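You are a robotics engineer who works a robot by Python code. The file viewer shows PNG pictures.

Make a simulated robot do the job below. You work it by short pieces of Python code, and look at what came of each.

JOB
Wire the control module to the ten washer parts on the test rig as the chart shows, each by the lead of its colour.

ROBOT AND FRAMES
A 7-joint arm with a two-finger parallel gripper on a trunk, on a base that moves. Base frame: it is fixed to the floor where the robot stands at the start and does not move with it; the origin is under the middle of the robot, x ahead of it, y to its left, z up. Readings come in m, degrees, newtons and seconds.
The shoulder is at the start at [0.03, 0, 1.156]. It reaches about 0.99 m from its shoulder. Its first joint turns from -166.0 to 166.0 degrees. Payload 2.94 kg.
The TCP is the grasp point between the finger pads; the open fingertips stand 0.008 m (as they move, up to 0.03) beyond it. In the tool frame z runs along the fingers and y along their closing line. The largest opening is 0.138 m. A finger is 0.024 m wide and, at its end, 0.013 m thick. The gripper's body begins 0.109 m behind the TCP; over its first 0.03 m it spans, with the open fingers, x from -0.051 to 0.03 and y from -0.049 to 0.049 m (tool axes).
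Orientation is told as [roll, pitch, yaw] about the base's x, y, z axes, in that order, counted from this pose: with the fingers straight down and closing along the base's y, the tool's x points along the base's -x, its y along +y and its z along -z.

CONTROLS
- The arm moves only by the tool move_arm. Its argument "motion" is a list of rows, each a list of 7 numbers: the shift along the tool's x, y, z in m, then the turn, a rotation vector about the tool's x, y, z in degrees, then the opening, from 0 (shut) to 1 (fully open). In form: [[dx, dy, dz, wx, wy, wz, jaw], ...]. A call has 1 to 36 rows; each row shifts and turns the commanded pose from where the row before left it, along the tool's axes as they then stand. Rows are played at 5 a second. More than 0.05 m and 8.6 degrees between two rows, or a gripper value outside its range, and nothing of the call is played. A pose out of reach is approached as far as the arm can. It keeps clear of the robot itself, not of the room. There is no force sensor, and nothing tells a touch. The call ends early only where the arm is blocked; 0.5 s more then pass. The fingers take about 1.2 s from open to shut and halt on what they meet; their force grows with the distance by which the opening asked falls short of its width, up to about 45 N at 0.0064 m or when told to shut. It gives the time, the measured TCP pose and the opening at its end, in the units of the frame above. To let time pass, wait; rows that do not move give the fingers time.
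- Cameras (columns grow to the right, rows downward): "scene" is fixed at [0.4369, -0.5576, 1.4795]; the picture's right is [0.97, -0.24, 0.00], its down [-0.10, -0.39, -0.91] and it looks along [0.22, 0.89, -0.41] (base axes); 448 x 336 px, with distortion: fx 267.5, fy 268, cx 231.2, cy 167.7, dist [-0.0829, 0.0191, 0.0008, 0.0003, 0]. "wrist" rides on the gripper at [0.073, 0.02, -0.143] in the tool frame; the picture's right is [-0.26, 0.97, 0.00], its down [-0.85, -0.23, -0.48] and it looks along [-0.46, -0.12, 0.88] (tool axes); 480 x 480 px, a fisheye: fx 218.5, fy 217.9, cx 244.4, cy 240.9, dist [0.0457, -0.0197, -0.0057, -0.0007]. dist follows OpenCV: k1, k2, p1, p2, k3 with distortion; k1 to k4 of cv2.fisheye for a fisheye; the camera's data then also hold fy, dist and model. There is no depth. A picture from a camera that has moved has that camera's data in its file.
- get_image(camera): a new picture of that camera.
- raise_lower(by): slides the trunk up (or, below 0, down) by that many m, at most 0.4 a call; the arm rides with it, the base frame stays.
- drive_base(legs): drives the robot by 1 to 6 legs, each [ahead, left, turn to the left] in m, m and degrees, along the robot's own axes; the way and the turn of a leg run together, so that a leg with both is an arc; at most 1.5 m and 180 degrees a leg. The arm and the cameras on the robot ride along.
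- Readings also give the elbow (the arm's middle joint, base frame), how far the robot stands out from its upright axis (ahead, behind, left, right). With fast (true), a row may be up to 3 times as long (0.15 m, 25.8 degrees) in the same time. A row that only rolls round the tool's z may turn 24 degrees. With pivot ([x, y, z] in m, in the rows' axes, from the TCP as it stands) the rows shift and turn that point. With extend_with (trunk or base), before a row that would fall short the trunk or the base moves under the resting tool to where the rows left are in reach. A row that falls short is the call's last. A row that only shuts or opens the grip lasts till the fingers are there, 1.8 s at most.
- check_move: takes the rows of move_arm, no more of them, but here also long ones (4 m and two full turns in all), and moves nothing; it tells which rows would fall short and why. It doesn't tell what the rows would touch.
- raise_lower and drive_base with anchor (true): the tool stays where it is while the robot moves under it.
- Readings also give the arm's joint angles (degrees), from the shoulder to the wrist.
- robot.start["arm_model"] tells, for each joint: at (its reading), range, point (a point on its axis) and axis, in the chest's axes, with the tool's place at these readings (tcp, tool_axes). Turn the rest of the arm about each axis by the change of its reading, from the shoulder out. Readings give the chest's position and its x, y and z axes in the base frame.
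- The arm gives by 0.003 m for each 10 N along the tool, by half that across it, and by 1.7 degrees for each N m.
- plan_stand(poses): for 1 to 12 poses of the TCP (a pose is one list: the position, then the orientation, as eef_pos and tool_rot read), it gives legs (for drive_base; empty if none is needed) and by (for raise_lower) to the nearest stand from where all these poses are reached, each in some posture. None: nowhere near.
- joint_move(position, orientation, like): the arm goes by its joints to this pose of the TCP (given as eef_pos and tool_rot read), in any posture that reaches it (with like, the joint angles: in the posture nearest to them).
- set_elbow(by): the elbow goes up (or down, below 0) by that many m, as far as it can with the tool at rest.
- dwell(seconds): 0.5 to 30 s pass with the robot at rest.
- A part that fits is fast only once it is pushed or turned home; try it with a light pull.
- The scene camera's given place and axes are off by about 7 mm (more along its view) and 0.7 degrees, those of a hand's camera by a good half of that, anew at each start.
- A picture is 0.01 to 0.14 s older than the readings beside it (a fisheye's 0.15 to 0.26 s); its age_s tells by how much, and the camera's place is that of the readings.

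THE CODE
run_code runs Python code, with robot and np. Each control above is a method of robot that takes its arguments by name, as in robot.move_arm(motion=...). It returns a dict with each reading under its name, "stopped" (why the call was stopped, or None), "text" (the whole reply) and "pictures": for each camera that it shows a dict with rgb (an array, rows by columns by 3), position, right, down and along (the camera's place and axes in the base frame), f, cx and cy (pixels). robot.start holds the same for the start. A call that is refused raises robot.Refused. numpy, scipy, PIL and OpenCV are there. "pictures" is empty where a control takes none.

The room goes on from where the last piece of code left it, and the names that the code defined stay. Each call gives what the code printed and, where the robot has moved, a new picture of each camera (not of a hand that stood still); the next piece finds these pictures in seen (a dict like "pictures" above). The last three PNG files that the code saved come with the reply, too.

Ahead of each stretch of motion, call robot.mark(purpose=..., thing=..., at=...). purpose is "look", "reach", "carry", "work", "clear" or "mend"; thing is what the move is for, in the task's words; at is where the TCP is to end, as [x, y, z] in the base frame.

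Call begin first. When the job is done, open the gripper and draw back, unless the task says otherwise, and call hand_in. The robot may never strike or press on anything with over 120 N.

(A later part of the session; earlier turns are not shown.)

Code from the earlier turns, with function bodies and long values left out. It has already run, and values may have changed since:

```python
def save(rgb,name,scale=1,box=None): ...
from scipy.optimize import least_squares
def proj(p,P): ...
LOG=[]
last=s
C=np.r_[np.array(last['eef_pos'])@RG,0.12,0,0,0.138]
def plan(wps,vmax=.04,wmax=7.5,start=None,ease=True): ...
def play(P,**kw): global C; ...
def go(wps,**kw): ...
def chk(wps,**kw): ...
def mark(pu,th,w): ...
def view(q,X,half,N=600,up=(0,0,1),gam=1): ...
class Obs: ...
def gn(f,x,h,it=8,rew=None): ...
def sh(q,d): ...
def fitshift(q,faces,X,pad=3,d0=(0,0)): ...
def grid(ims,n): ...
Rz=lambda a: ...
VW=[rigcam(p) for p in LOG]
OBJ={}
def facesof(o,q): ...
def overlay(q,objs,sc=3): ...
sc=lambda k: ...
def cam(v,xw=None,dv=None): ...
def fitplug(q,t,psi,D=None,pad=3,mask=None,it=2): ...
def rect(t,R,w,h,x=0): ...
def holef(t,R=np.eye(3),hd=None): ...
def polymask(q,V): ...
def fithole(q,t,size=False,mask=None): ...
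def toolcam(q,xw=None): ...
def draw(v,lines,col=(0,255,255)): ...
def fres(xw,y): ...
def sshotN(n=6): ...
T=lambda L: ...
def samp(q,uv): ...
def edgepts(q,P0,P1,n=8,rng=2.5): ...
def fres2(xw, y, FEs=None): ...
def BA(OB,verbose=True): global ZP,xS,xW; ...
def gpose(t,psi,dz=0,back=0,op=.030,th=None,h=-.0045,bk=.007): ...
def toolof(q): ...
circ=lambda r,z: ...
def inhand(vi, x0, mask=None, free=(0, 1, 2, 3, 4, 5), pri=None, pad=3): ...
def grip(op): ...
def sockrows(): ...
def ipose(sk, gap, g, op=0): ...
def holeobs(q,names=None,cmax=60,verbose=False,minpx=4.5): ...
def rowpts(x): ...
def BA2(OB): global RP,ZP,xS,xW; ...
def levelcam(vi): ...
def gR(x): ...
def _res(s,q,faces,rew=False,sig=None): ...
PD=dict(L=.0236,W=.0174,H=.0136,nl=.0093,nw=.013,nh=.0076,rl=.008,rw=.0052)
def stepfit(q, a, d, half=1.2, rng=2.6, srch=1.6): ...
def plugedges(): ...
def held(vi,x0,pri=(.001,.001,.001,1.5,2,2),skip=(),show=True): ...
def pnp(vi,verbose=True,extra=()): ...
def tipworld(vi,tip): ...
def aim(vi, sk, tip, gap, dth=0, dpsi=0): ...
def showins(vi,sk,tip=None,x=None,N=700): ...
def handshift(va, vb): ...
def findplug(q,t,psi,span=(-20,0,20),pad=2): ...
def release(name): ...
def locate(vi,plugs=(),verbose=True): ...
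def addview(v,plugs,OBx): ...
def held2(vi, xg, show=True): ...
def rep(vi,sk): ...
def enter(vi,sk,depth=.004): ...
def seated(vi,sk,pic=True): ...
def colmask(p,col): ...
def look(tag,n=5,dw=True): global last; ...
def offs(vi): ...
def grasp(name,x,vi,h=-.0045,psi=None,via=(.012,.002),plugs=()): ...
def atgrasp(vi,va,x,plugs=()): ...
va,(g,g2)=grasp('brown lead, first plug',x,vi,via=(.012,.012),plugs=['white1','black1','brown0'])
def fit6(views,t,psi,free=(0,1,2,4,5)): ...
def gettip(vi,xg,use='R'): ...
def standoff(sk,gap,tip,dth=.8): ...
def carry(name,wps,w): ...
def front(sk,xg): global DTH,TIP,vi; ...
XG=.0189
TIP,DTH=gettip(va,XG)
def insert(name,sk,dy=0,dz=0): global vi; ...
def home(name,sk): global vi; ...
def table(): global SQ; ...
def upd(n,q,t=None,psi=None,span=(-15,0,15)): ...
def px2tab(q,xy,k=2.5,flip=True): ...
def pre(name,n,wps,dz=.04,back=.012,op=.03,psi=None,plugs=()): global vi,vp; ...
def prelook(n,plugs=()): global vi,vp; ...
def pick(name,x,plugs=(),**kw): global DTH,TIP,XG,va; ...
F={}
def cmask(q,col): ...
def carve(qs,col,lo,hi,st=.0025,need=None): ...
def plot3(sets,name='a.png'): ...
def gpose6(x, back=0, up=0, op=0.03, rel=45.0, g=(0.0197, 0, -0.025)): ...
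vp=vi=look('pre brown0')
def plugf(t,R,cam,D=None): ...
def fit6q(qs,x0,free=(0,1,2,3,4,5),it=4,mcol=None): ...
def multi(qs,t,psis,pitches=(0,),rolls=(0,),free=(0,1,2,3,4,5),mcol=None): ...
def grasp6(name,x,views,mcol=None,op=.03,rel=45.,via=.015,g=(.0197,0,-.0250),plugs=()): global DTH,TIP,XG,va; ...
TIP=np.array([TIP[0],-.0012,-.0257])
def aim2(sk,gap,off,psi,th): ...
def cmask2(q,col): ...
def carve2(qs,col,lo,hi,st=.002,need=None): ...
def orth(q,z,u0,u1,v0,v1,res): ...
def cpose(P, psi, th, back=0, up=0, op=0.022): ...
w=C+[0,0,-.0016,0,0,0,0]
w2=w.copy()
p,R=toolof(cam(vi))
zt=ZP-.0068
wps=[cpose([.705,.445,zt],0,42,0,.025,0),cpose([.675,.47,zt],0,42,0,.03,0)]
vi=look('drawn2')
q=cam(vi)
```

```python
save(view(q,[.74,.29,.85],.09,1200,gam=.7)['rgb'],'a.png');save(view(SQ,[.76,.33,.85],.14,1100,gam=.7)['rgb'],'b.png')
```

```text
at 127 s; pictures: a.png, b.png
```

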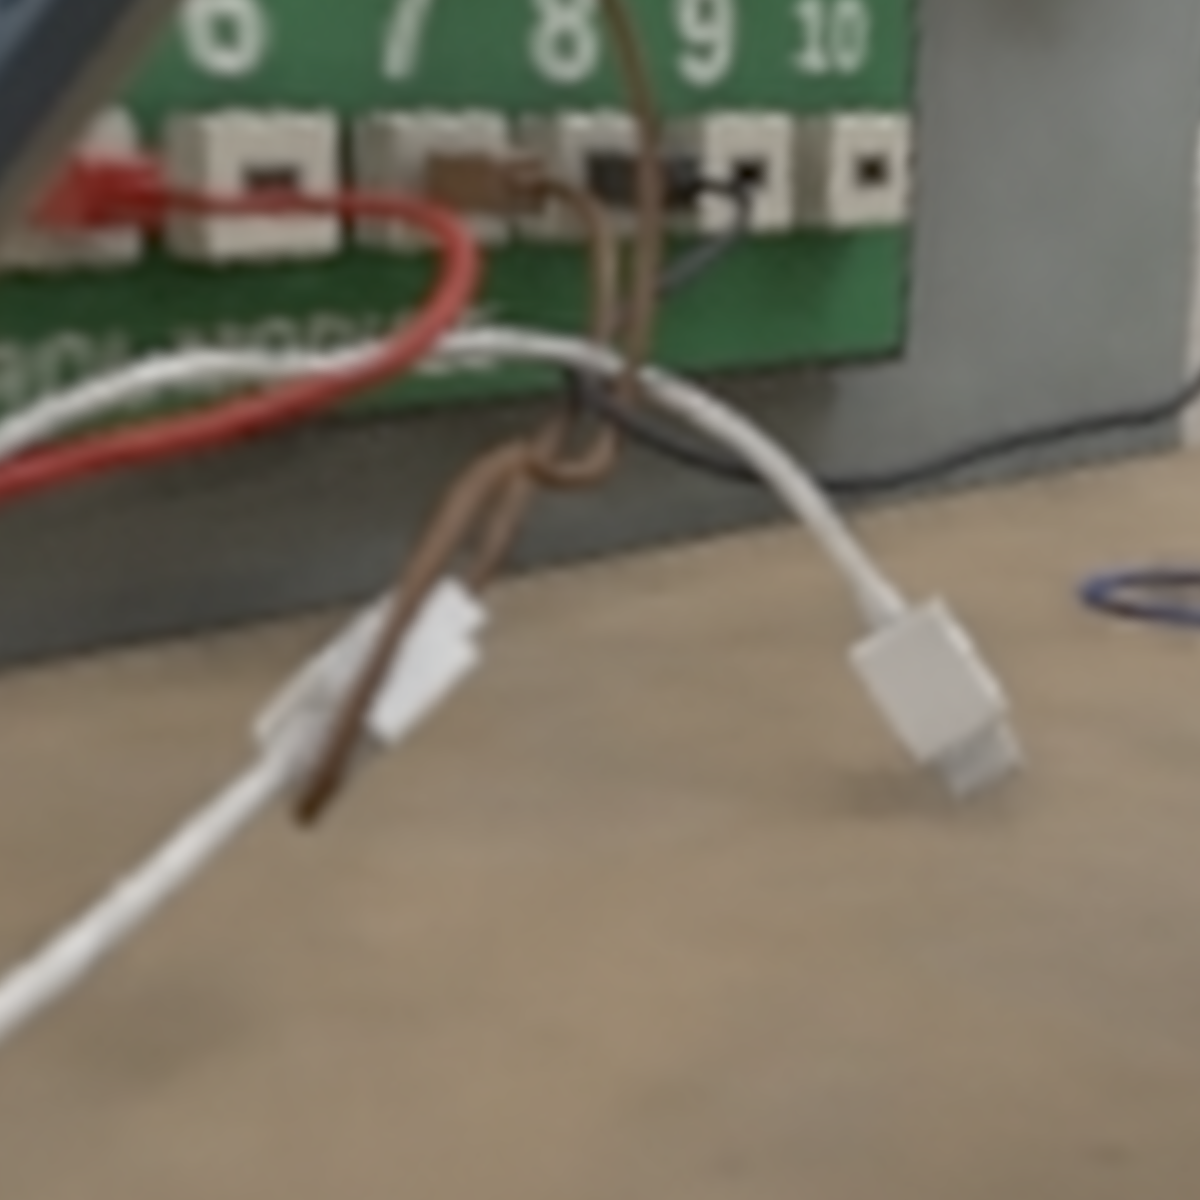

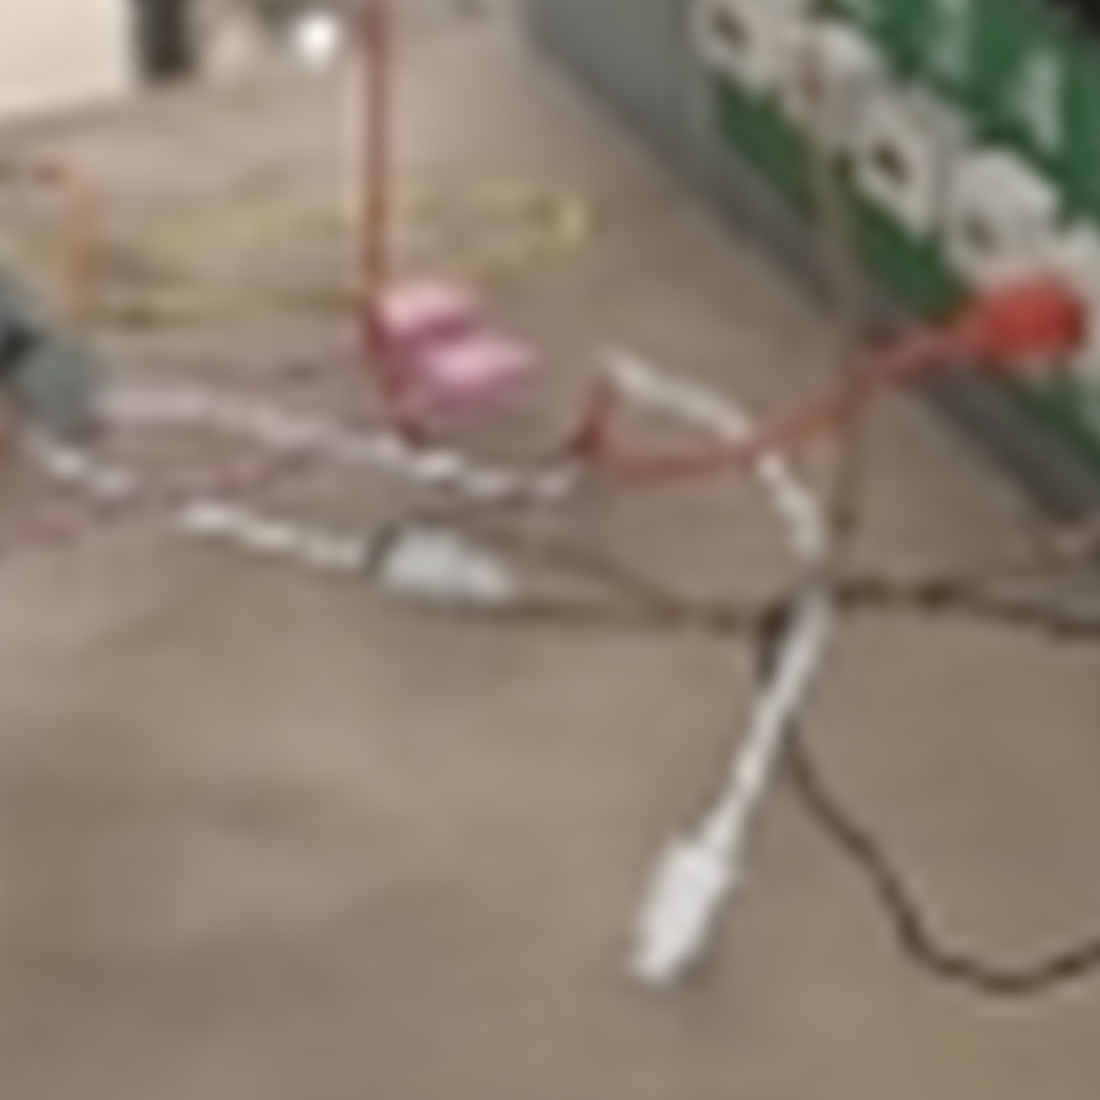

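```python
wps=[cpose([.685,.495,zt],0,42,0,.018,0),cpose([.672,.515,zt],0,42,0,.015,0)]
mark('mend','white lead, out from under the brown one',wps[-1]);go(wps,vmax=.011)
vi=look('drawn3');pnp(vi);q=cam(vi);table()
save(q['rgb'][::-1,::-1],'b.png',2);save(view(SQ,[.74,.35,.85],.2,1100,gam=.7)['rgb'],'c.png')
```

```text
t 129.0 stop None rig [0.6634 0.5165 0.8462] rot [0.0, -42.0, 11.4] op 0.0 q [12.8, 83.1, 67.9, 122.2, -135.3, 85.5, 118.9]
   err mm,deg [ 2.5  1.5 -1.1] [ 0. -0.  0.]
pnp ['P1'] rms 0.03 off [1.24 1.58 0.11] [-0.02  0.11  0.11]
at 130 s; pictures: scene, wrist, b.png, c.png
```

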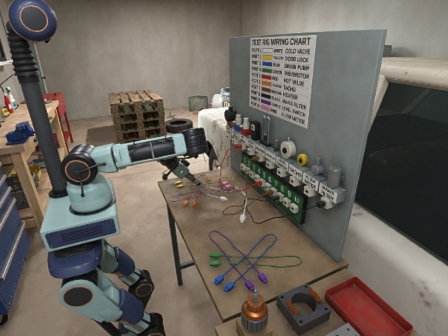

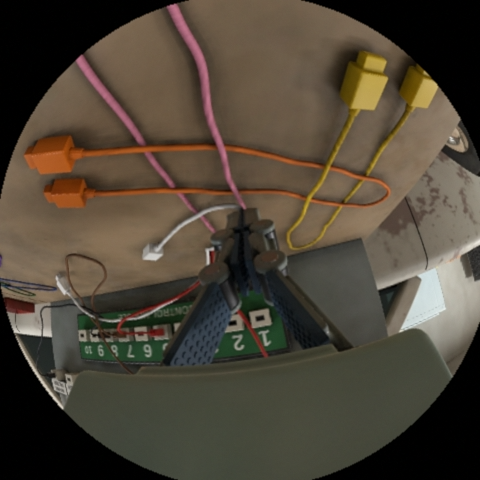

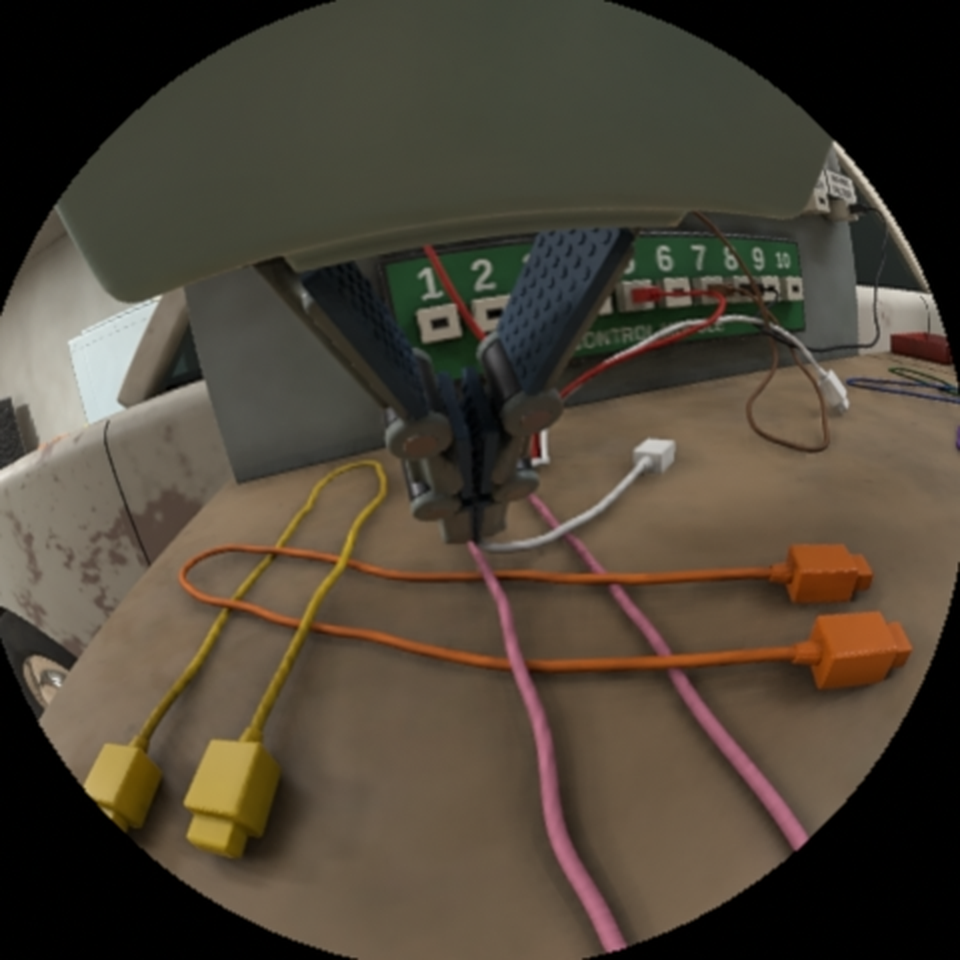

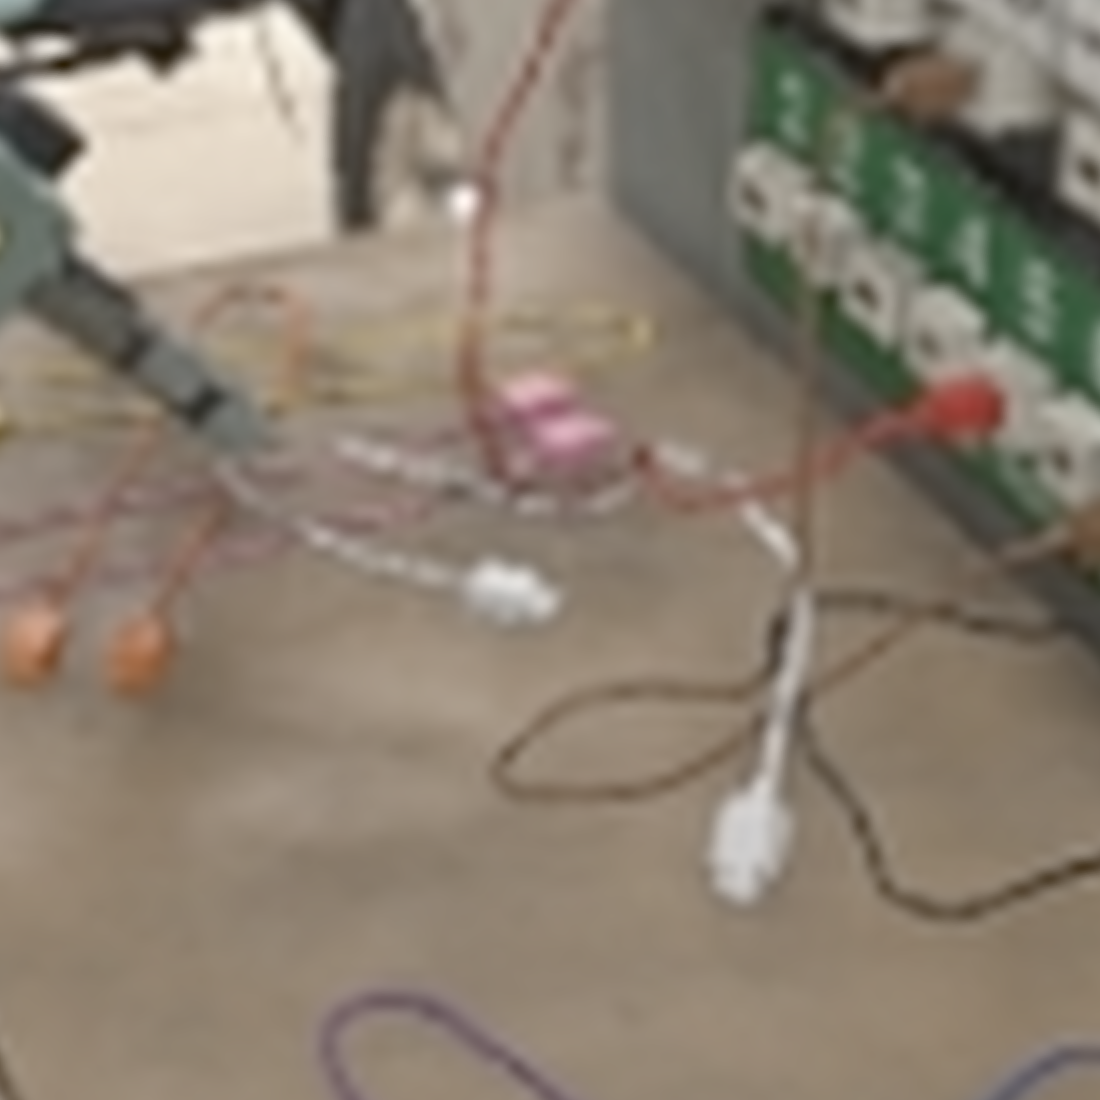

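```python
t=px2tab(q,(656,455),2);F['w']=multi([q,SQ],t,(-40,-60),(0,),(0,90));xw=F['w'][0]
pics=[o.pic(300) for o in F['w'][3]]
OBJ['white1'].update(t=np.r_[xw[:2],ZP],psi=xw[5])
w=C.copy();w[6]=.03;w[2]-=.006;mark('clear','white lead',w);play([w])
x=pre('white lead, first plug','white1',[C+[.0,-.02,.04,-10,2,0,0]],dz=.05,back=.02)
save(view(cam(vi),[.80,.33,.85],.14,1100,gam=.7)['rgb'],'c.png')
```

```text
[  0.7392   0.3914   0.8081   0.6474  -0.4623 -56.435 ] 65.2
    [  0.7385   0.3918   0.8084   1.0813  -0.3967 -56.333 ] 67.6
    [  0.7384   0.391    0.8059  94.4121   0.875  -47.3116] 199.4
t 130.6 stop None rig [0.6639 0.5169 0.8412] rot [-0.1, -41.8, 11.5] op 0.03 q [12.7, 83.5, 67.2, 121.9, -135.9, 85.3, 119.2]
   err mm,deg [ 3.   1.9 -0.1] [-0.07  0.2   0.03]
t 133.0 stop None rig [0.7202 0.426  0.8831] rot [-0.3, -44.9, -44.7] op 0.03 q [0.2, 74.8, 61.0, 92.6, -100.7, 98.1, 145.9]
   err mm,deg [ 3.   1.6 -0.9] [-0.03  0.23  0.12]
loc ['P1', 'P2', 'P4'] [[-0.0, 0.0], [0.0, -0.0], [0.0, -0.0]] off [ 1.63  1.13 -0.37] [0.01 0.14 0.34]
white1 [  0.7375   0.391  -45.8542] 43 [0.     0.     0.1327]
  6dof [  0.7374   0.3909   0.8088  -0.8507   0.3539 -45.5824] 58
at 133 s; pictures: scene, wrist, a.png, b.png, c.png
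```

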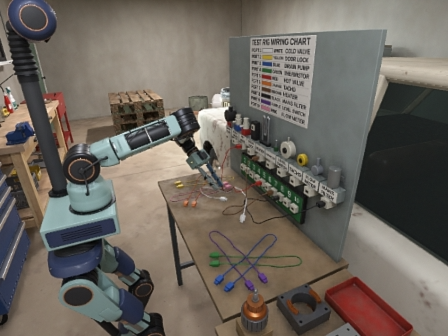

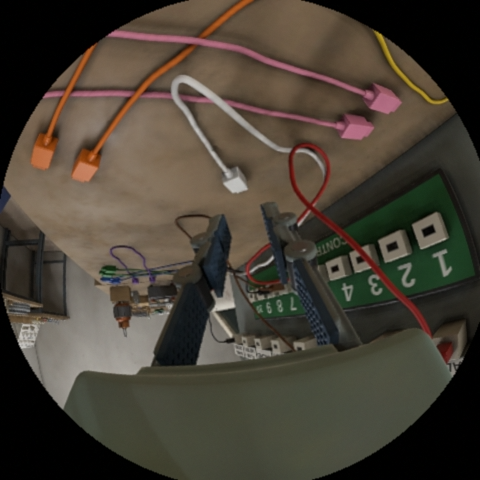

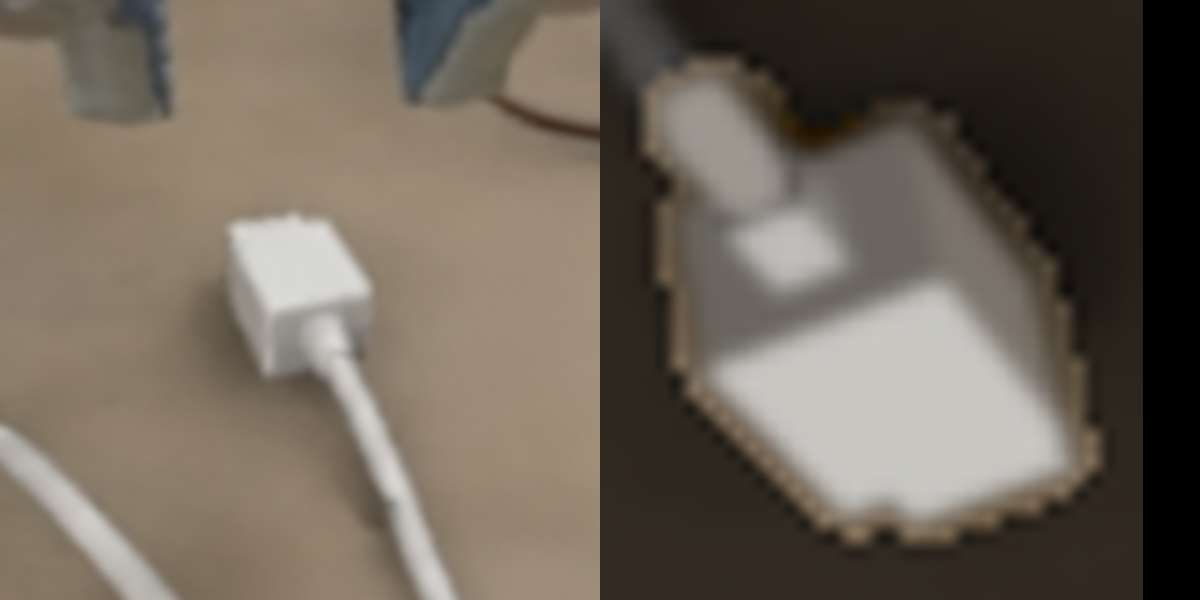

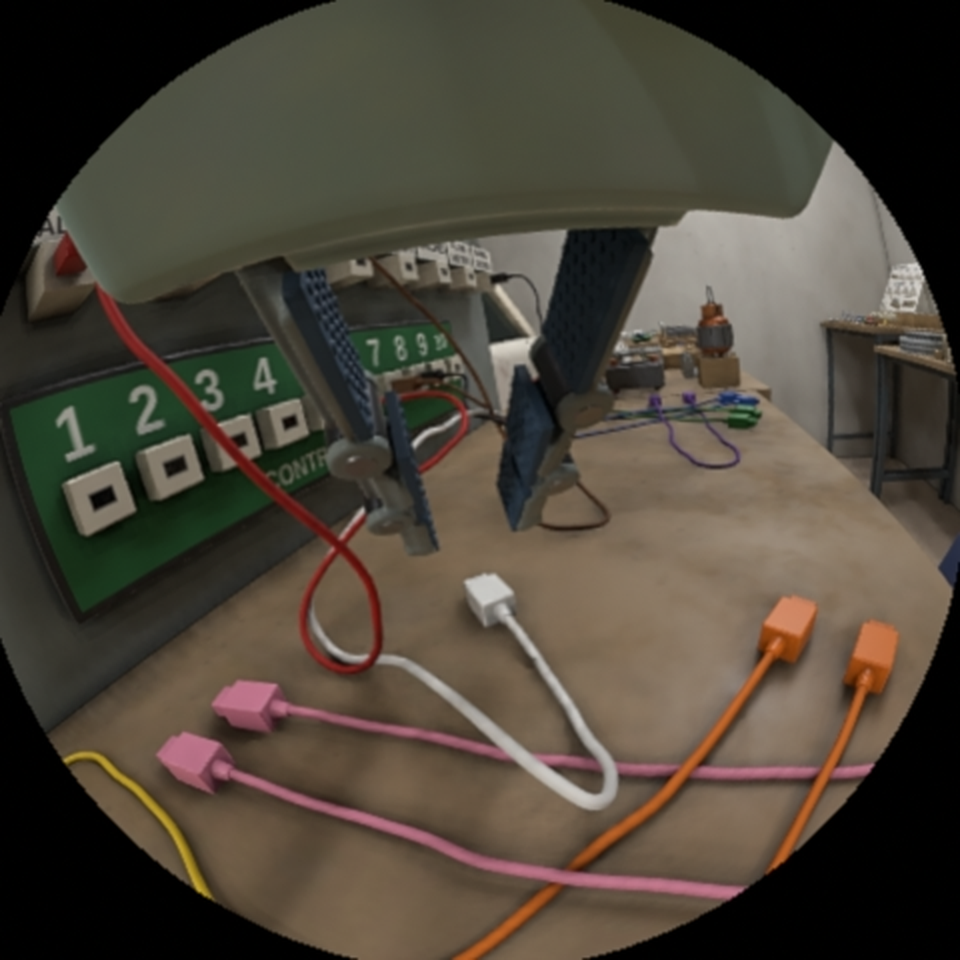

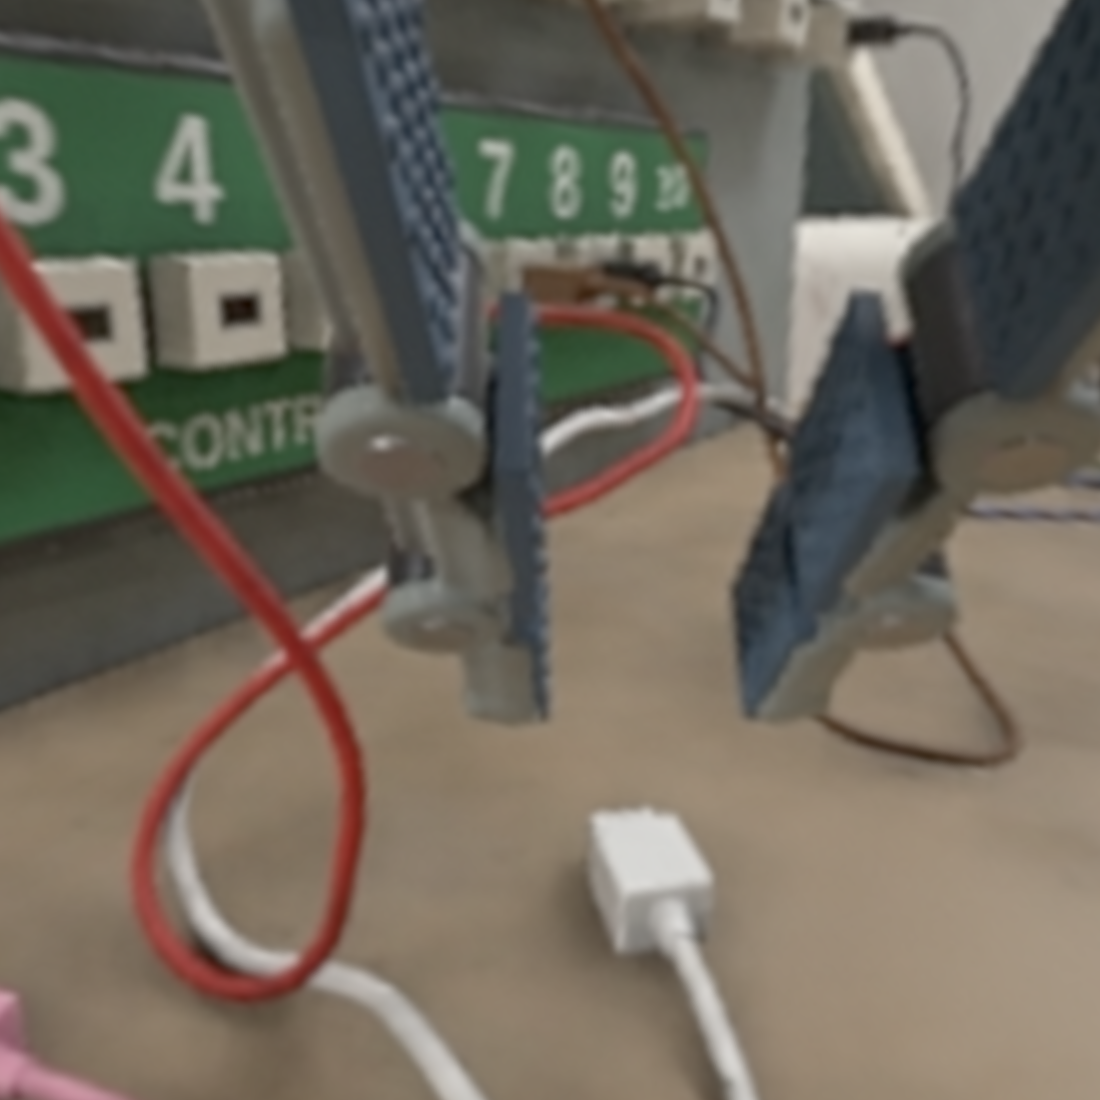

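```python
def yawfit(vi,g,pitch,names=('topL','topR','rearL','rearR'),yaw0=0.,show=True):
    lc=levelcam(vi);L,W,H=PD['L']/2,PD['W']/2,PD['H']/2
    E={'topL':((-L+.003,W,H),(L-.003,W,H),4),'topR':((-L+.003,-W,H),(L-.003,-W,H),4),'rearL':((-L,W,-H+.002),(-L,W,H-.003),3),'rearR':((-L,-W,-H+.002),(-L,-W,H-.003),3)}
    x=np.r_[g,0,pitch,yaw0]
    for it in range(3):
        M=[]
        for k in names:
            a,b,n=E[k];a=np.array(a);b=np.array(b);uv=proj(lc,np.array([a,b])@gR(x).T+x[:3]);d=uv[1]-uv[0];d/=np.linalg.norm(d)
            for t in np.linspace(0,1,n):
                pt,snr,bad=stepfit(lc,uv[0]+t*(uv[1]-uv[0]),d,rng=2.2,srch=1.8 if it==0 else 1.2)
                if not bad and snr>3: M.append((k,a,b,pt,np.hypot(.15,2./snr)))
        def f(y):
            xx=x.copy();xx[1]=y[0];xx[5]=y[1];r=[]
            for k,a,b,pt,sg in M:
                uv=proj(lc,np.array([a,b])@gR(xx).T+xx[:3]);d=uv[1]-uv[0];d/=np.linalg.norm(d);r.append((pt-uv[0])@[-d[1],d[0]]/sg)
            return np.r_[r,(y[0]-g[1])/.002,(y[1]-yaw0)/5]
        o=least_squares(f,[x[1],x[5]],x_scale=[.001,1],loss='soft_l1');x[1],x[5]=o.x
    if show: print('   y %.2f yaw %.1f sd %.1f'%(x[1]*1e3,x[5],np.sqrt(np.linalg.inv(o.jac.T@o.jac)[1,1])),[(m[0],round(float(r*m[4]),1)) for m,r in zip(M,o.fun)])
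    return x
for tag,xg in(('at red0',.0195),('at brown lead, first plug',.0189),('at black lead, first plug',.0195),('at black lead, second plug',.0192),('at brown lead, second plug',.0208)):
    v=[i for i,p in enumerate(LOG) if p['tag']==tag][0];print(tag);rt,bt,fn,fr=held2(v,[xg,0,-.0254],False)
    yawfit(v,np.array([xg,0,-.0254+(rt+fr)/2]),np.degrees((rt-fr)/.0236))
def pick(name,x,plugs=(),h=-.006,**kw):
    global va,XG,TIP,DTH,YAW
    va,(g,g2)=grasp(name,x,vp,plugs=plugs,h=h,**kw)
    XG=.5*(g[0]+g2[0]);TIP,DTH=gettip(va,XG)
    xx=yawfit(va,np.array([XG,g[1],TIP[2]+.0211*np.radians(DTH)]),DTH);YAW=xx[5]
    assert abs(g[1])<.003 and abs(XG-.0197)<.003,'off'
def close(name,yaw=0.):
    mark('reach',name,C)
    if abs(yaw)>.9:
        w=C.copy();w[3]+=yaw;w[:3]+=.0197*(Rz(C[3])[:,0]-Rz(w[3])[:,0]);w2=w.copy();w2[6]=0;play([w,w2])
    else: grip(0)
    assert .016<last['opening']<.020,'opening'
pick('white lead, first plug',x)
```

```text
at red0
   y 0.45 yaw -3.9 sd 1.0 [('topL', -0.8), ('topL', -0.6), ('topL', -0.2), ('topL', 0.5), ('topR', 0.2), ('topR', 0.2), ('topR', 0.6), ('topR', -0.7), ('rearL', -0.5), ('rearL', -1.0), ('rearR', 0.1), ('rearR', 0.2), ('rearR', 0.3)]
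at brown lead, first plug
   y 0.12 yaw -0.7 sd 0.5 [('topL', -0.9), ('topL', -0.4), ('topR', 0.0), ('topR', 0.0), ('topR', 0.2), ('topR', 0.1), ('rearL', -0.1), ('rearL', -0.0), ('rearL', -0.2), ('rearR', 0.2), ('rearR', 0.2)]
at black lead, first plug
   y 0.16 yaw -0.7 sd 0.6 [('topL', -0.9), ('topL', -0.8), ('topL', -0.5), ('topL', -0.5), ('topR', 0.8), ('topR', 0.4), ('topR', 0.3), ('topR', 0.1), ('rearL', -0.1), ('rearL', -0.4), ('rearL', -0.4), ('rearR', 0.3), ('rearR', 0.4), ('rearR', 0.4)]
at black lead, second plug
   y -0.38 yaw -0.6 sd 0.9 [('topL', -1.1), ('topL', -0.7), ('topL', -0.5), ('topL', -0.2), ('topR', 0.8), ('topR', 0.7), ('topR', 0.6), ('topR', 0.4), ('rearL', -0.0), ('rearL', -0.3), ('rearL', -0.5), ('rearR', 0.7), ('rearR', 0.4), ('rearR', 0.4)]
at brown lead, second plug
   y 0.08 yaw 6.9 sd 0.6 [('topL', -0.8), ('topL', -0.3), ('topL', -0.0), ('topR', -1.2), ('topR', -0.2), ('topR', 1.1), ('topR', 0.3), ('rearR', 0.1), ('rearR', -0.0), ('rearR', 0.2)]
t 134.8 stop None rig [0.724  0.4056 0.8314] rot [-0.2, -45.1, -34.4] op 0.03 q [3.7, 76.3, 56.0, 100.3, -110.0, 90.3, 145.0]
   err mm,deg [ 1.8  1.6 -1.5] [-0.17  0.03 -0.09]
loc ['P1', 'P2', 'P3'] [[-0.0, -0.0], [0.0, -0.0], [0.0, -0.0]] off [ 1.29  1.82 -0.62] [-0.12  0.13 -0.12]
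in jaws: on bench [ 21.5   0.1 -23.4] from pre [ 20.5  -0.1 -23.4] tri [ 19.8   0.1 -22.9] yaw -0.5 c 89
rearTop 2.05 (snr 27) bottom 2.85 (6) front/nose 1.85 (31) frontR 1.80 (39); nose-front 0.45
   pitch 0.6 tip [ 42.07   0.7  -23.7 ]
   y -0.18 yaw -2.7 sd 0.7 [('topL', 0.4), ('topL', 0.2), ('topL', 0.2), ('topL', 0.2), ('topR', 0.5), ('topR', -0.3), ('topR', -0.2), ('topR', -0.6), ('rearL', -0.2), ('rearL', -0.3), ('rearR', 0.1), ('rearR', 0.1)]
at 135 s; pictures: scene, wrist, a.png
```

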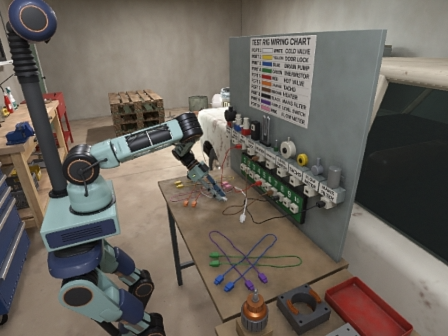

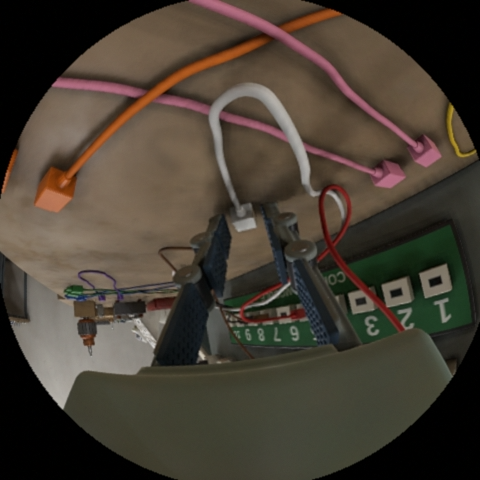

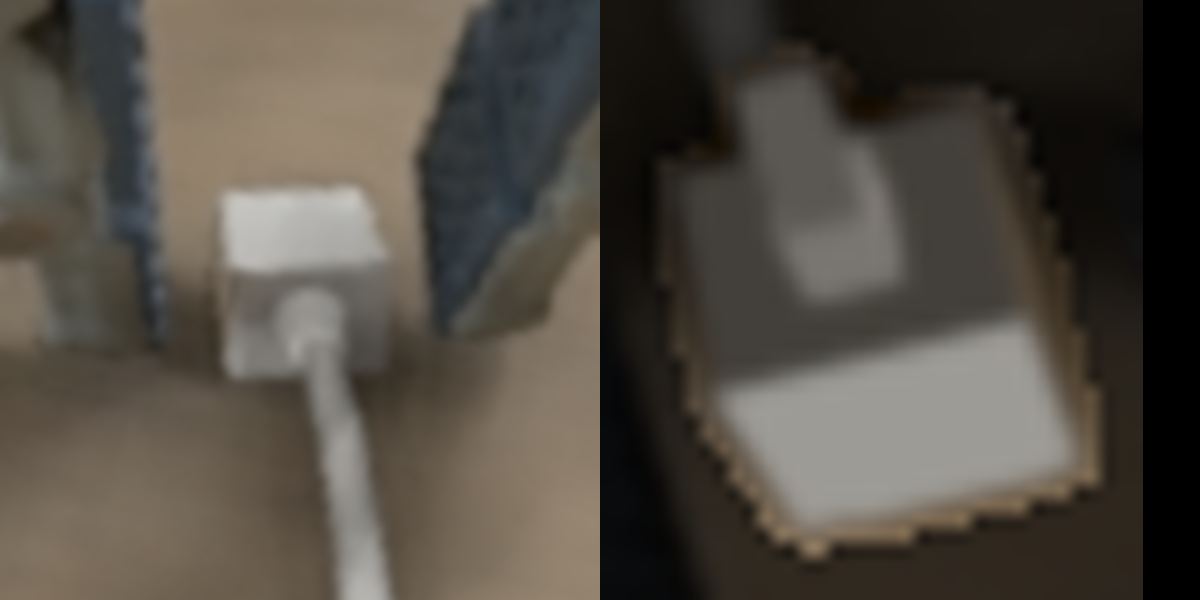

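```python
close('white lead, first plug')
wps=[[.705,.43,.875,-40,45,0,0],[.64,.56,.895,-18,45,0,0],[.575,.68,.90,0,45,0,0],[.545,.755,.90,5,45,0,0]]
chk(wps+[[.50,.86,.90,8,45,0,0]]);mark('carry','white lead, drawn clear of the brown and black leads',wps[-1])
P=np.vstack([plan(wps[:3],vmax=.035),plan(wps[3:],vmax=.016,start=np.array(wps[2]),ease=False)]);play(P)
vi=look('swing white');table()
save(VW[vi]['rgb'][::-1,::-1],'b.png',2);save(view(SQ,[.72,.33,.85],.24,1100,gam=.7)['rgb'],'c.png')
```

```text
t 136.1 stop None rig [0.7239 0.4056 0.8314] rot [-0.2, -45.1, -34.4] op 0.0183 q [3.7, 76.3, 56.0, 100.3, -110.0, 90.3, 145.0]
   err mm,deg [ 1.7  1.6 -1.5] [-0.17  0.03 -0.09]
15 every row is in reach
t 140.0 stop None rig [0.5461 0.7568 0.901 ] rot [0.3, -45.1, 16.2] op 0.0183 q [-29.5, 74.4, 64.9, 97.8, -116.1, 87.9, 126.2]
   err mm,deg [1.1 1.8 1. ] [ 0.22 -0.08  0.01]
at 141 s; pictures: scene, wrist, b.png, c.png
```

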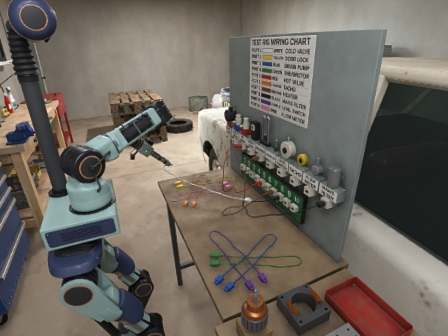

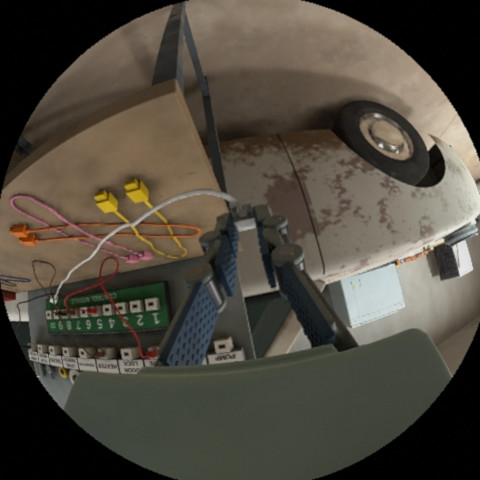

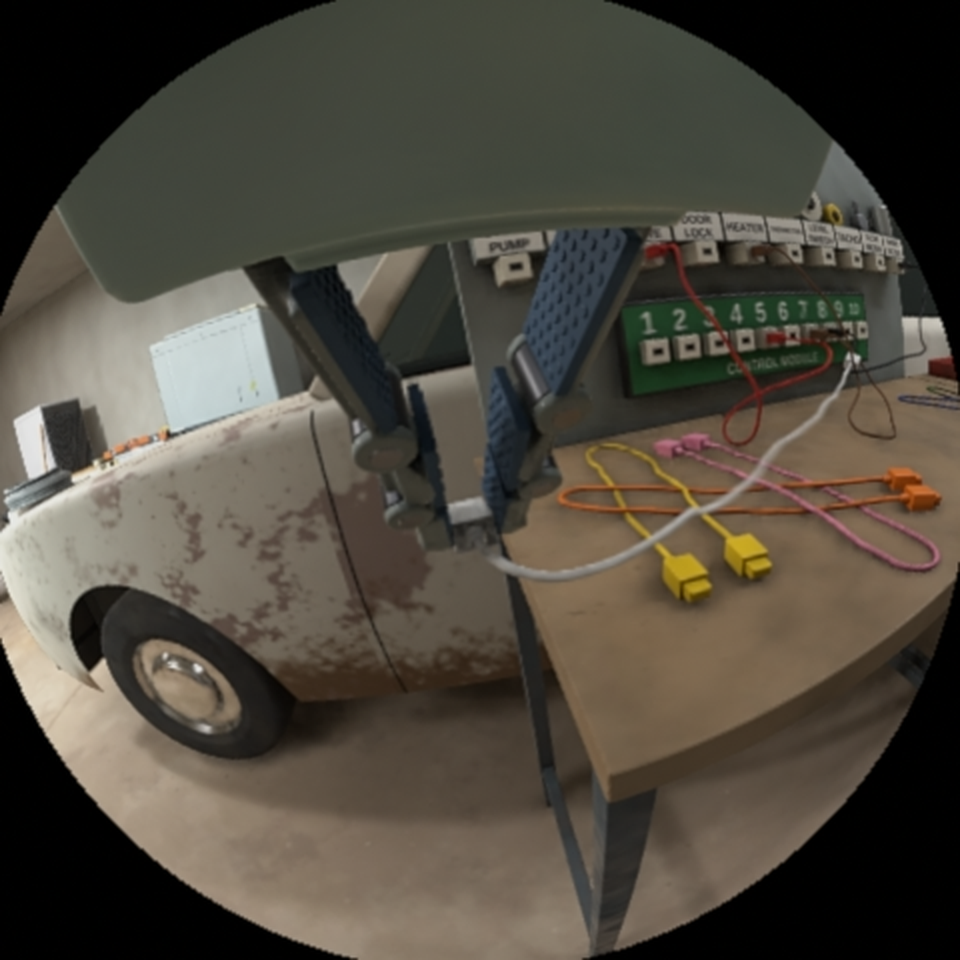

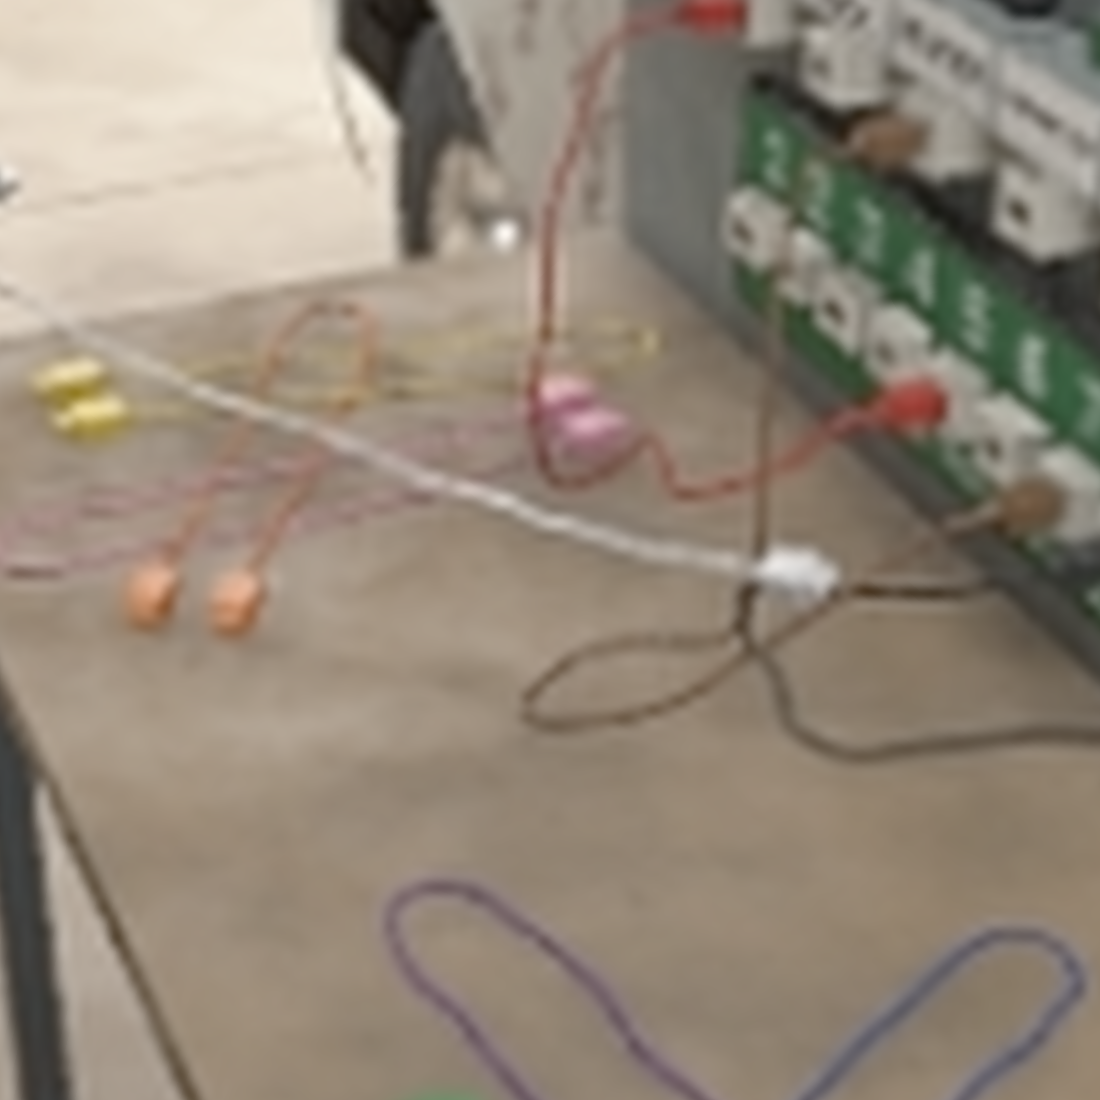

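```python
w=[.53,.802,.925,6,45,0,0];mark('carry','white lead, drawn clear of the brown and black leads',w);go([w],vmax=.014)
vi=look('swing white2');table()
save(view(cam(vi),[.74,.28,.85],.16,900,gam=.7)['rgb'],'b.png');save(view(SQ,[.72,.33,.85],.24,1100,gam=.7)['rgb'],'c.png')
```

```text
t 142.9 stop None rig [0.5294 0.8031 0.9228] rot [-0.1, -45.0, 17.8] op 0.0183 q [-35.5, 74.3, 66.4, 89.4, -113.7, 88.5, 121.0]
   err mm,deg [-0.6  1.1 -2.2] [-0.07 -0.01  0.33]
at 144 s; pictures: scene, wrist, b.png, c.png
```

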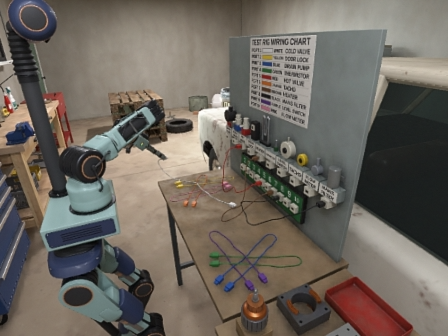

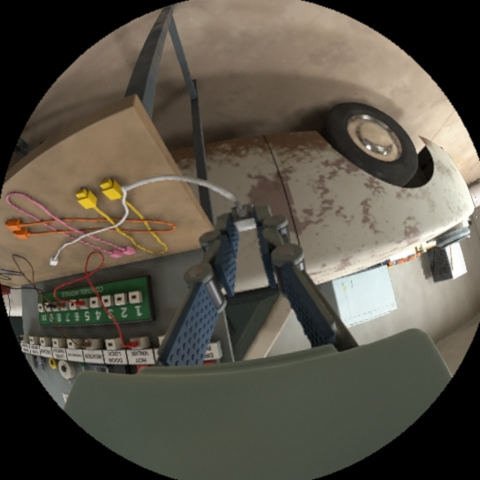

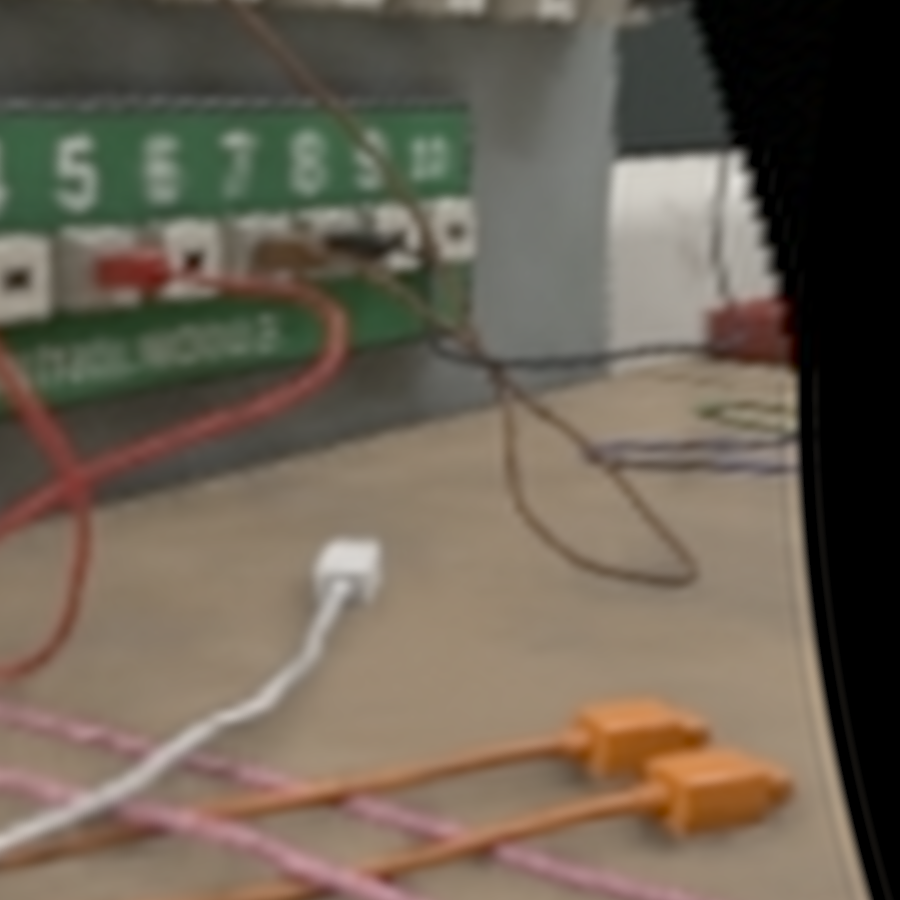

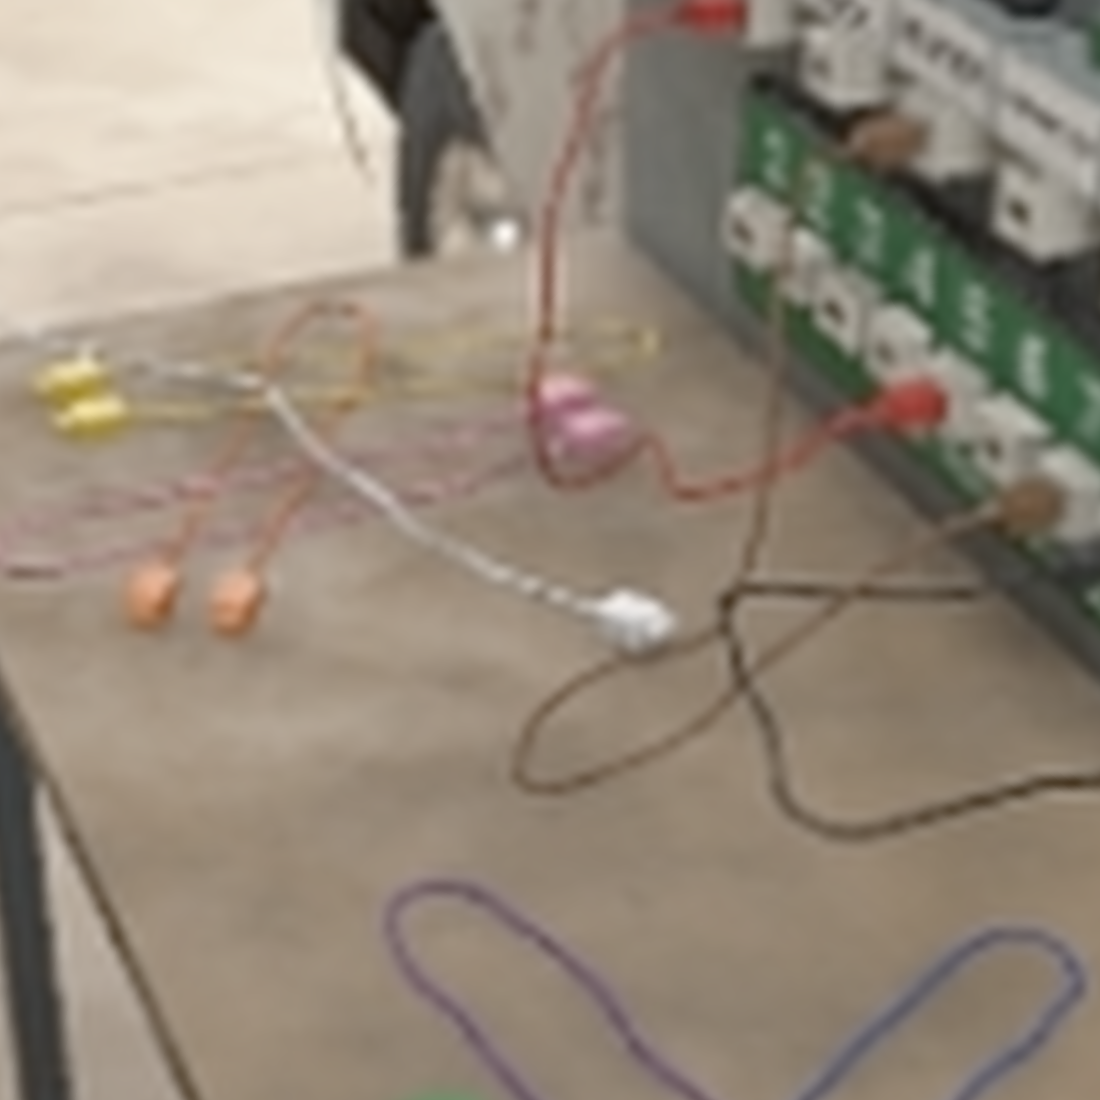

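```python
import inspect
im=table();save(im,'a.png')
p=robot.get_image(camera='scene')['pictures']['scene'];save(p['rgb'],'b.png',3)
vi=look('white held',dw=False)
save(VW[vi]['rgb'],'c.png',2)
```

```text
at 144 s; pictures: a.png, b.png, c.png
```

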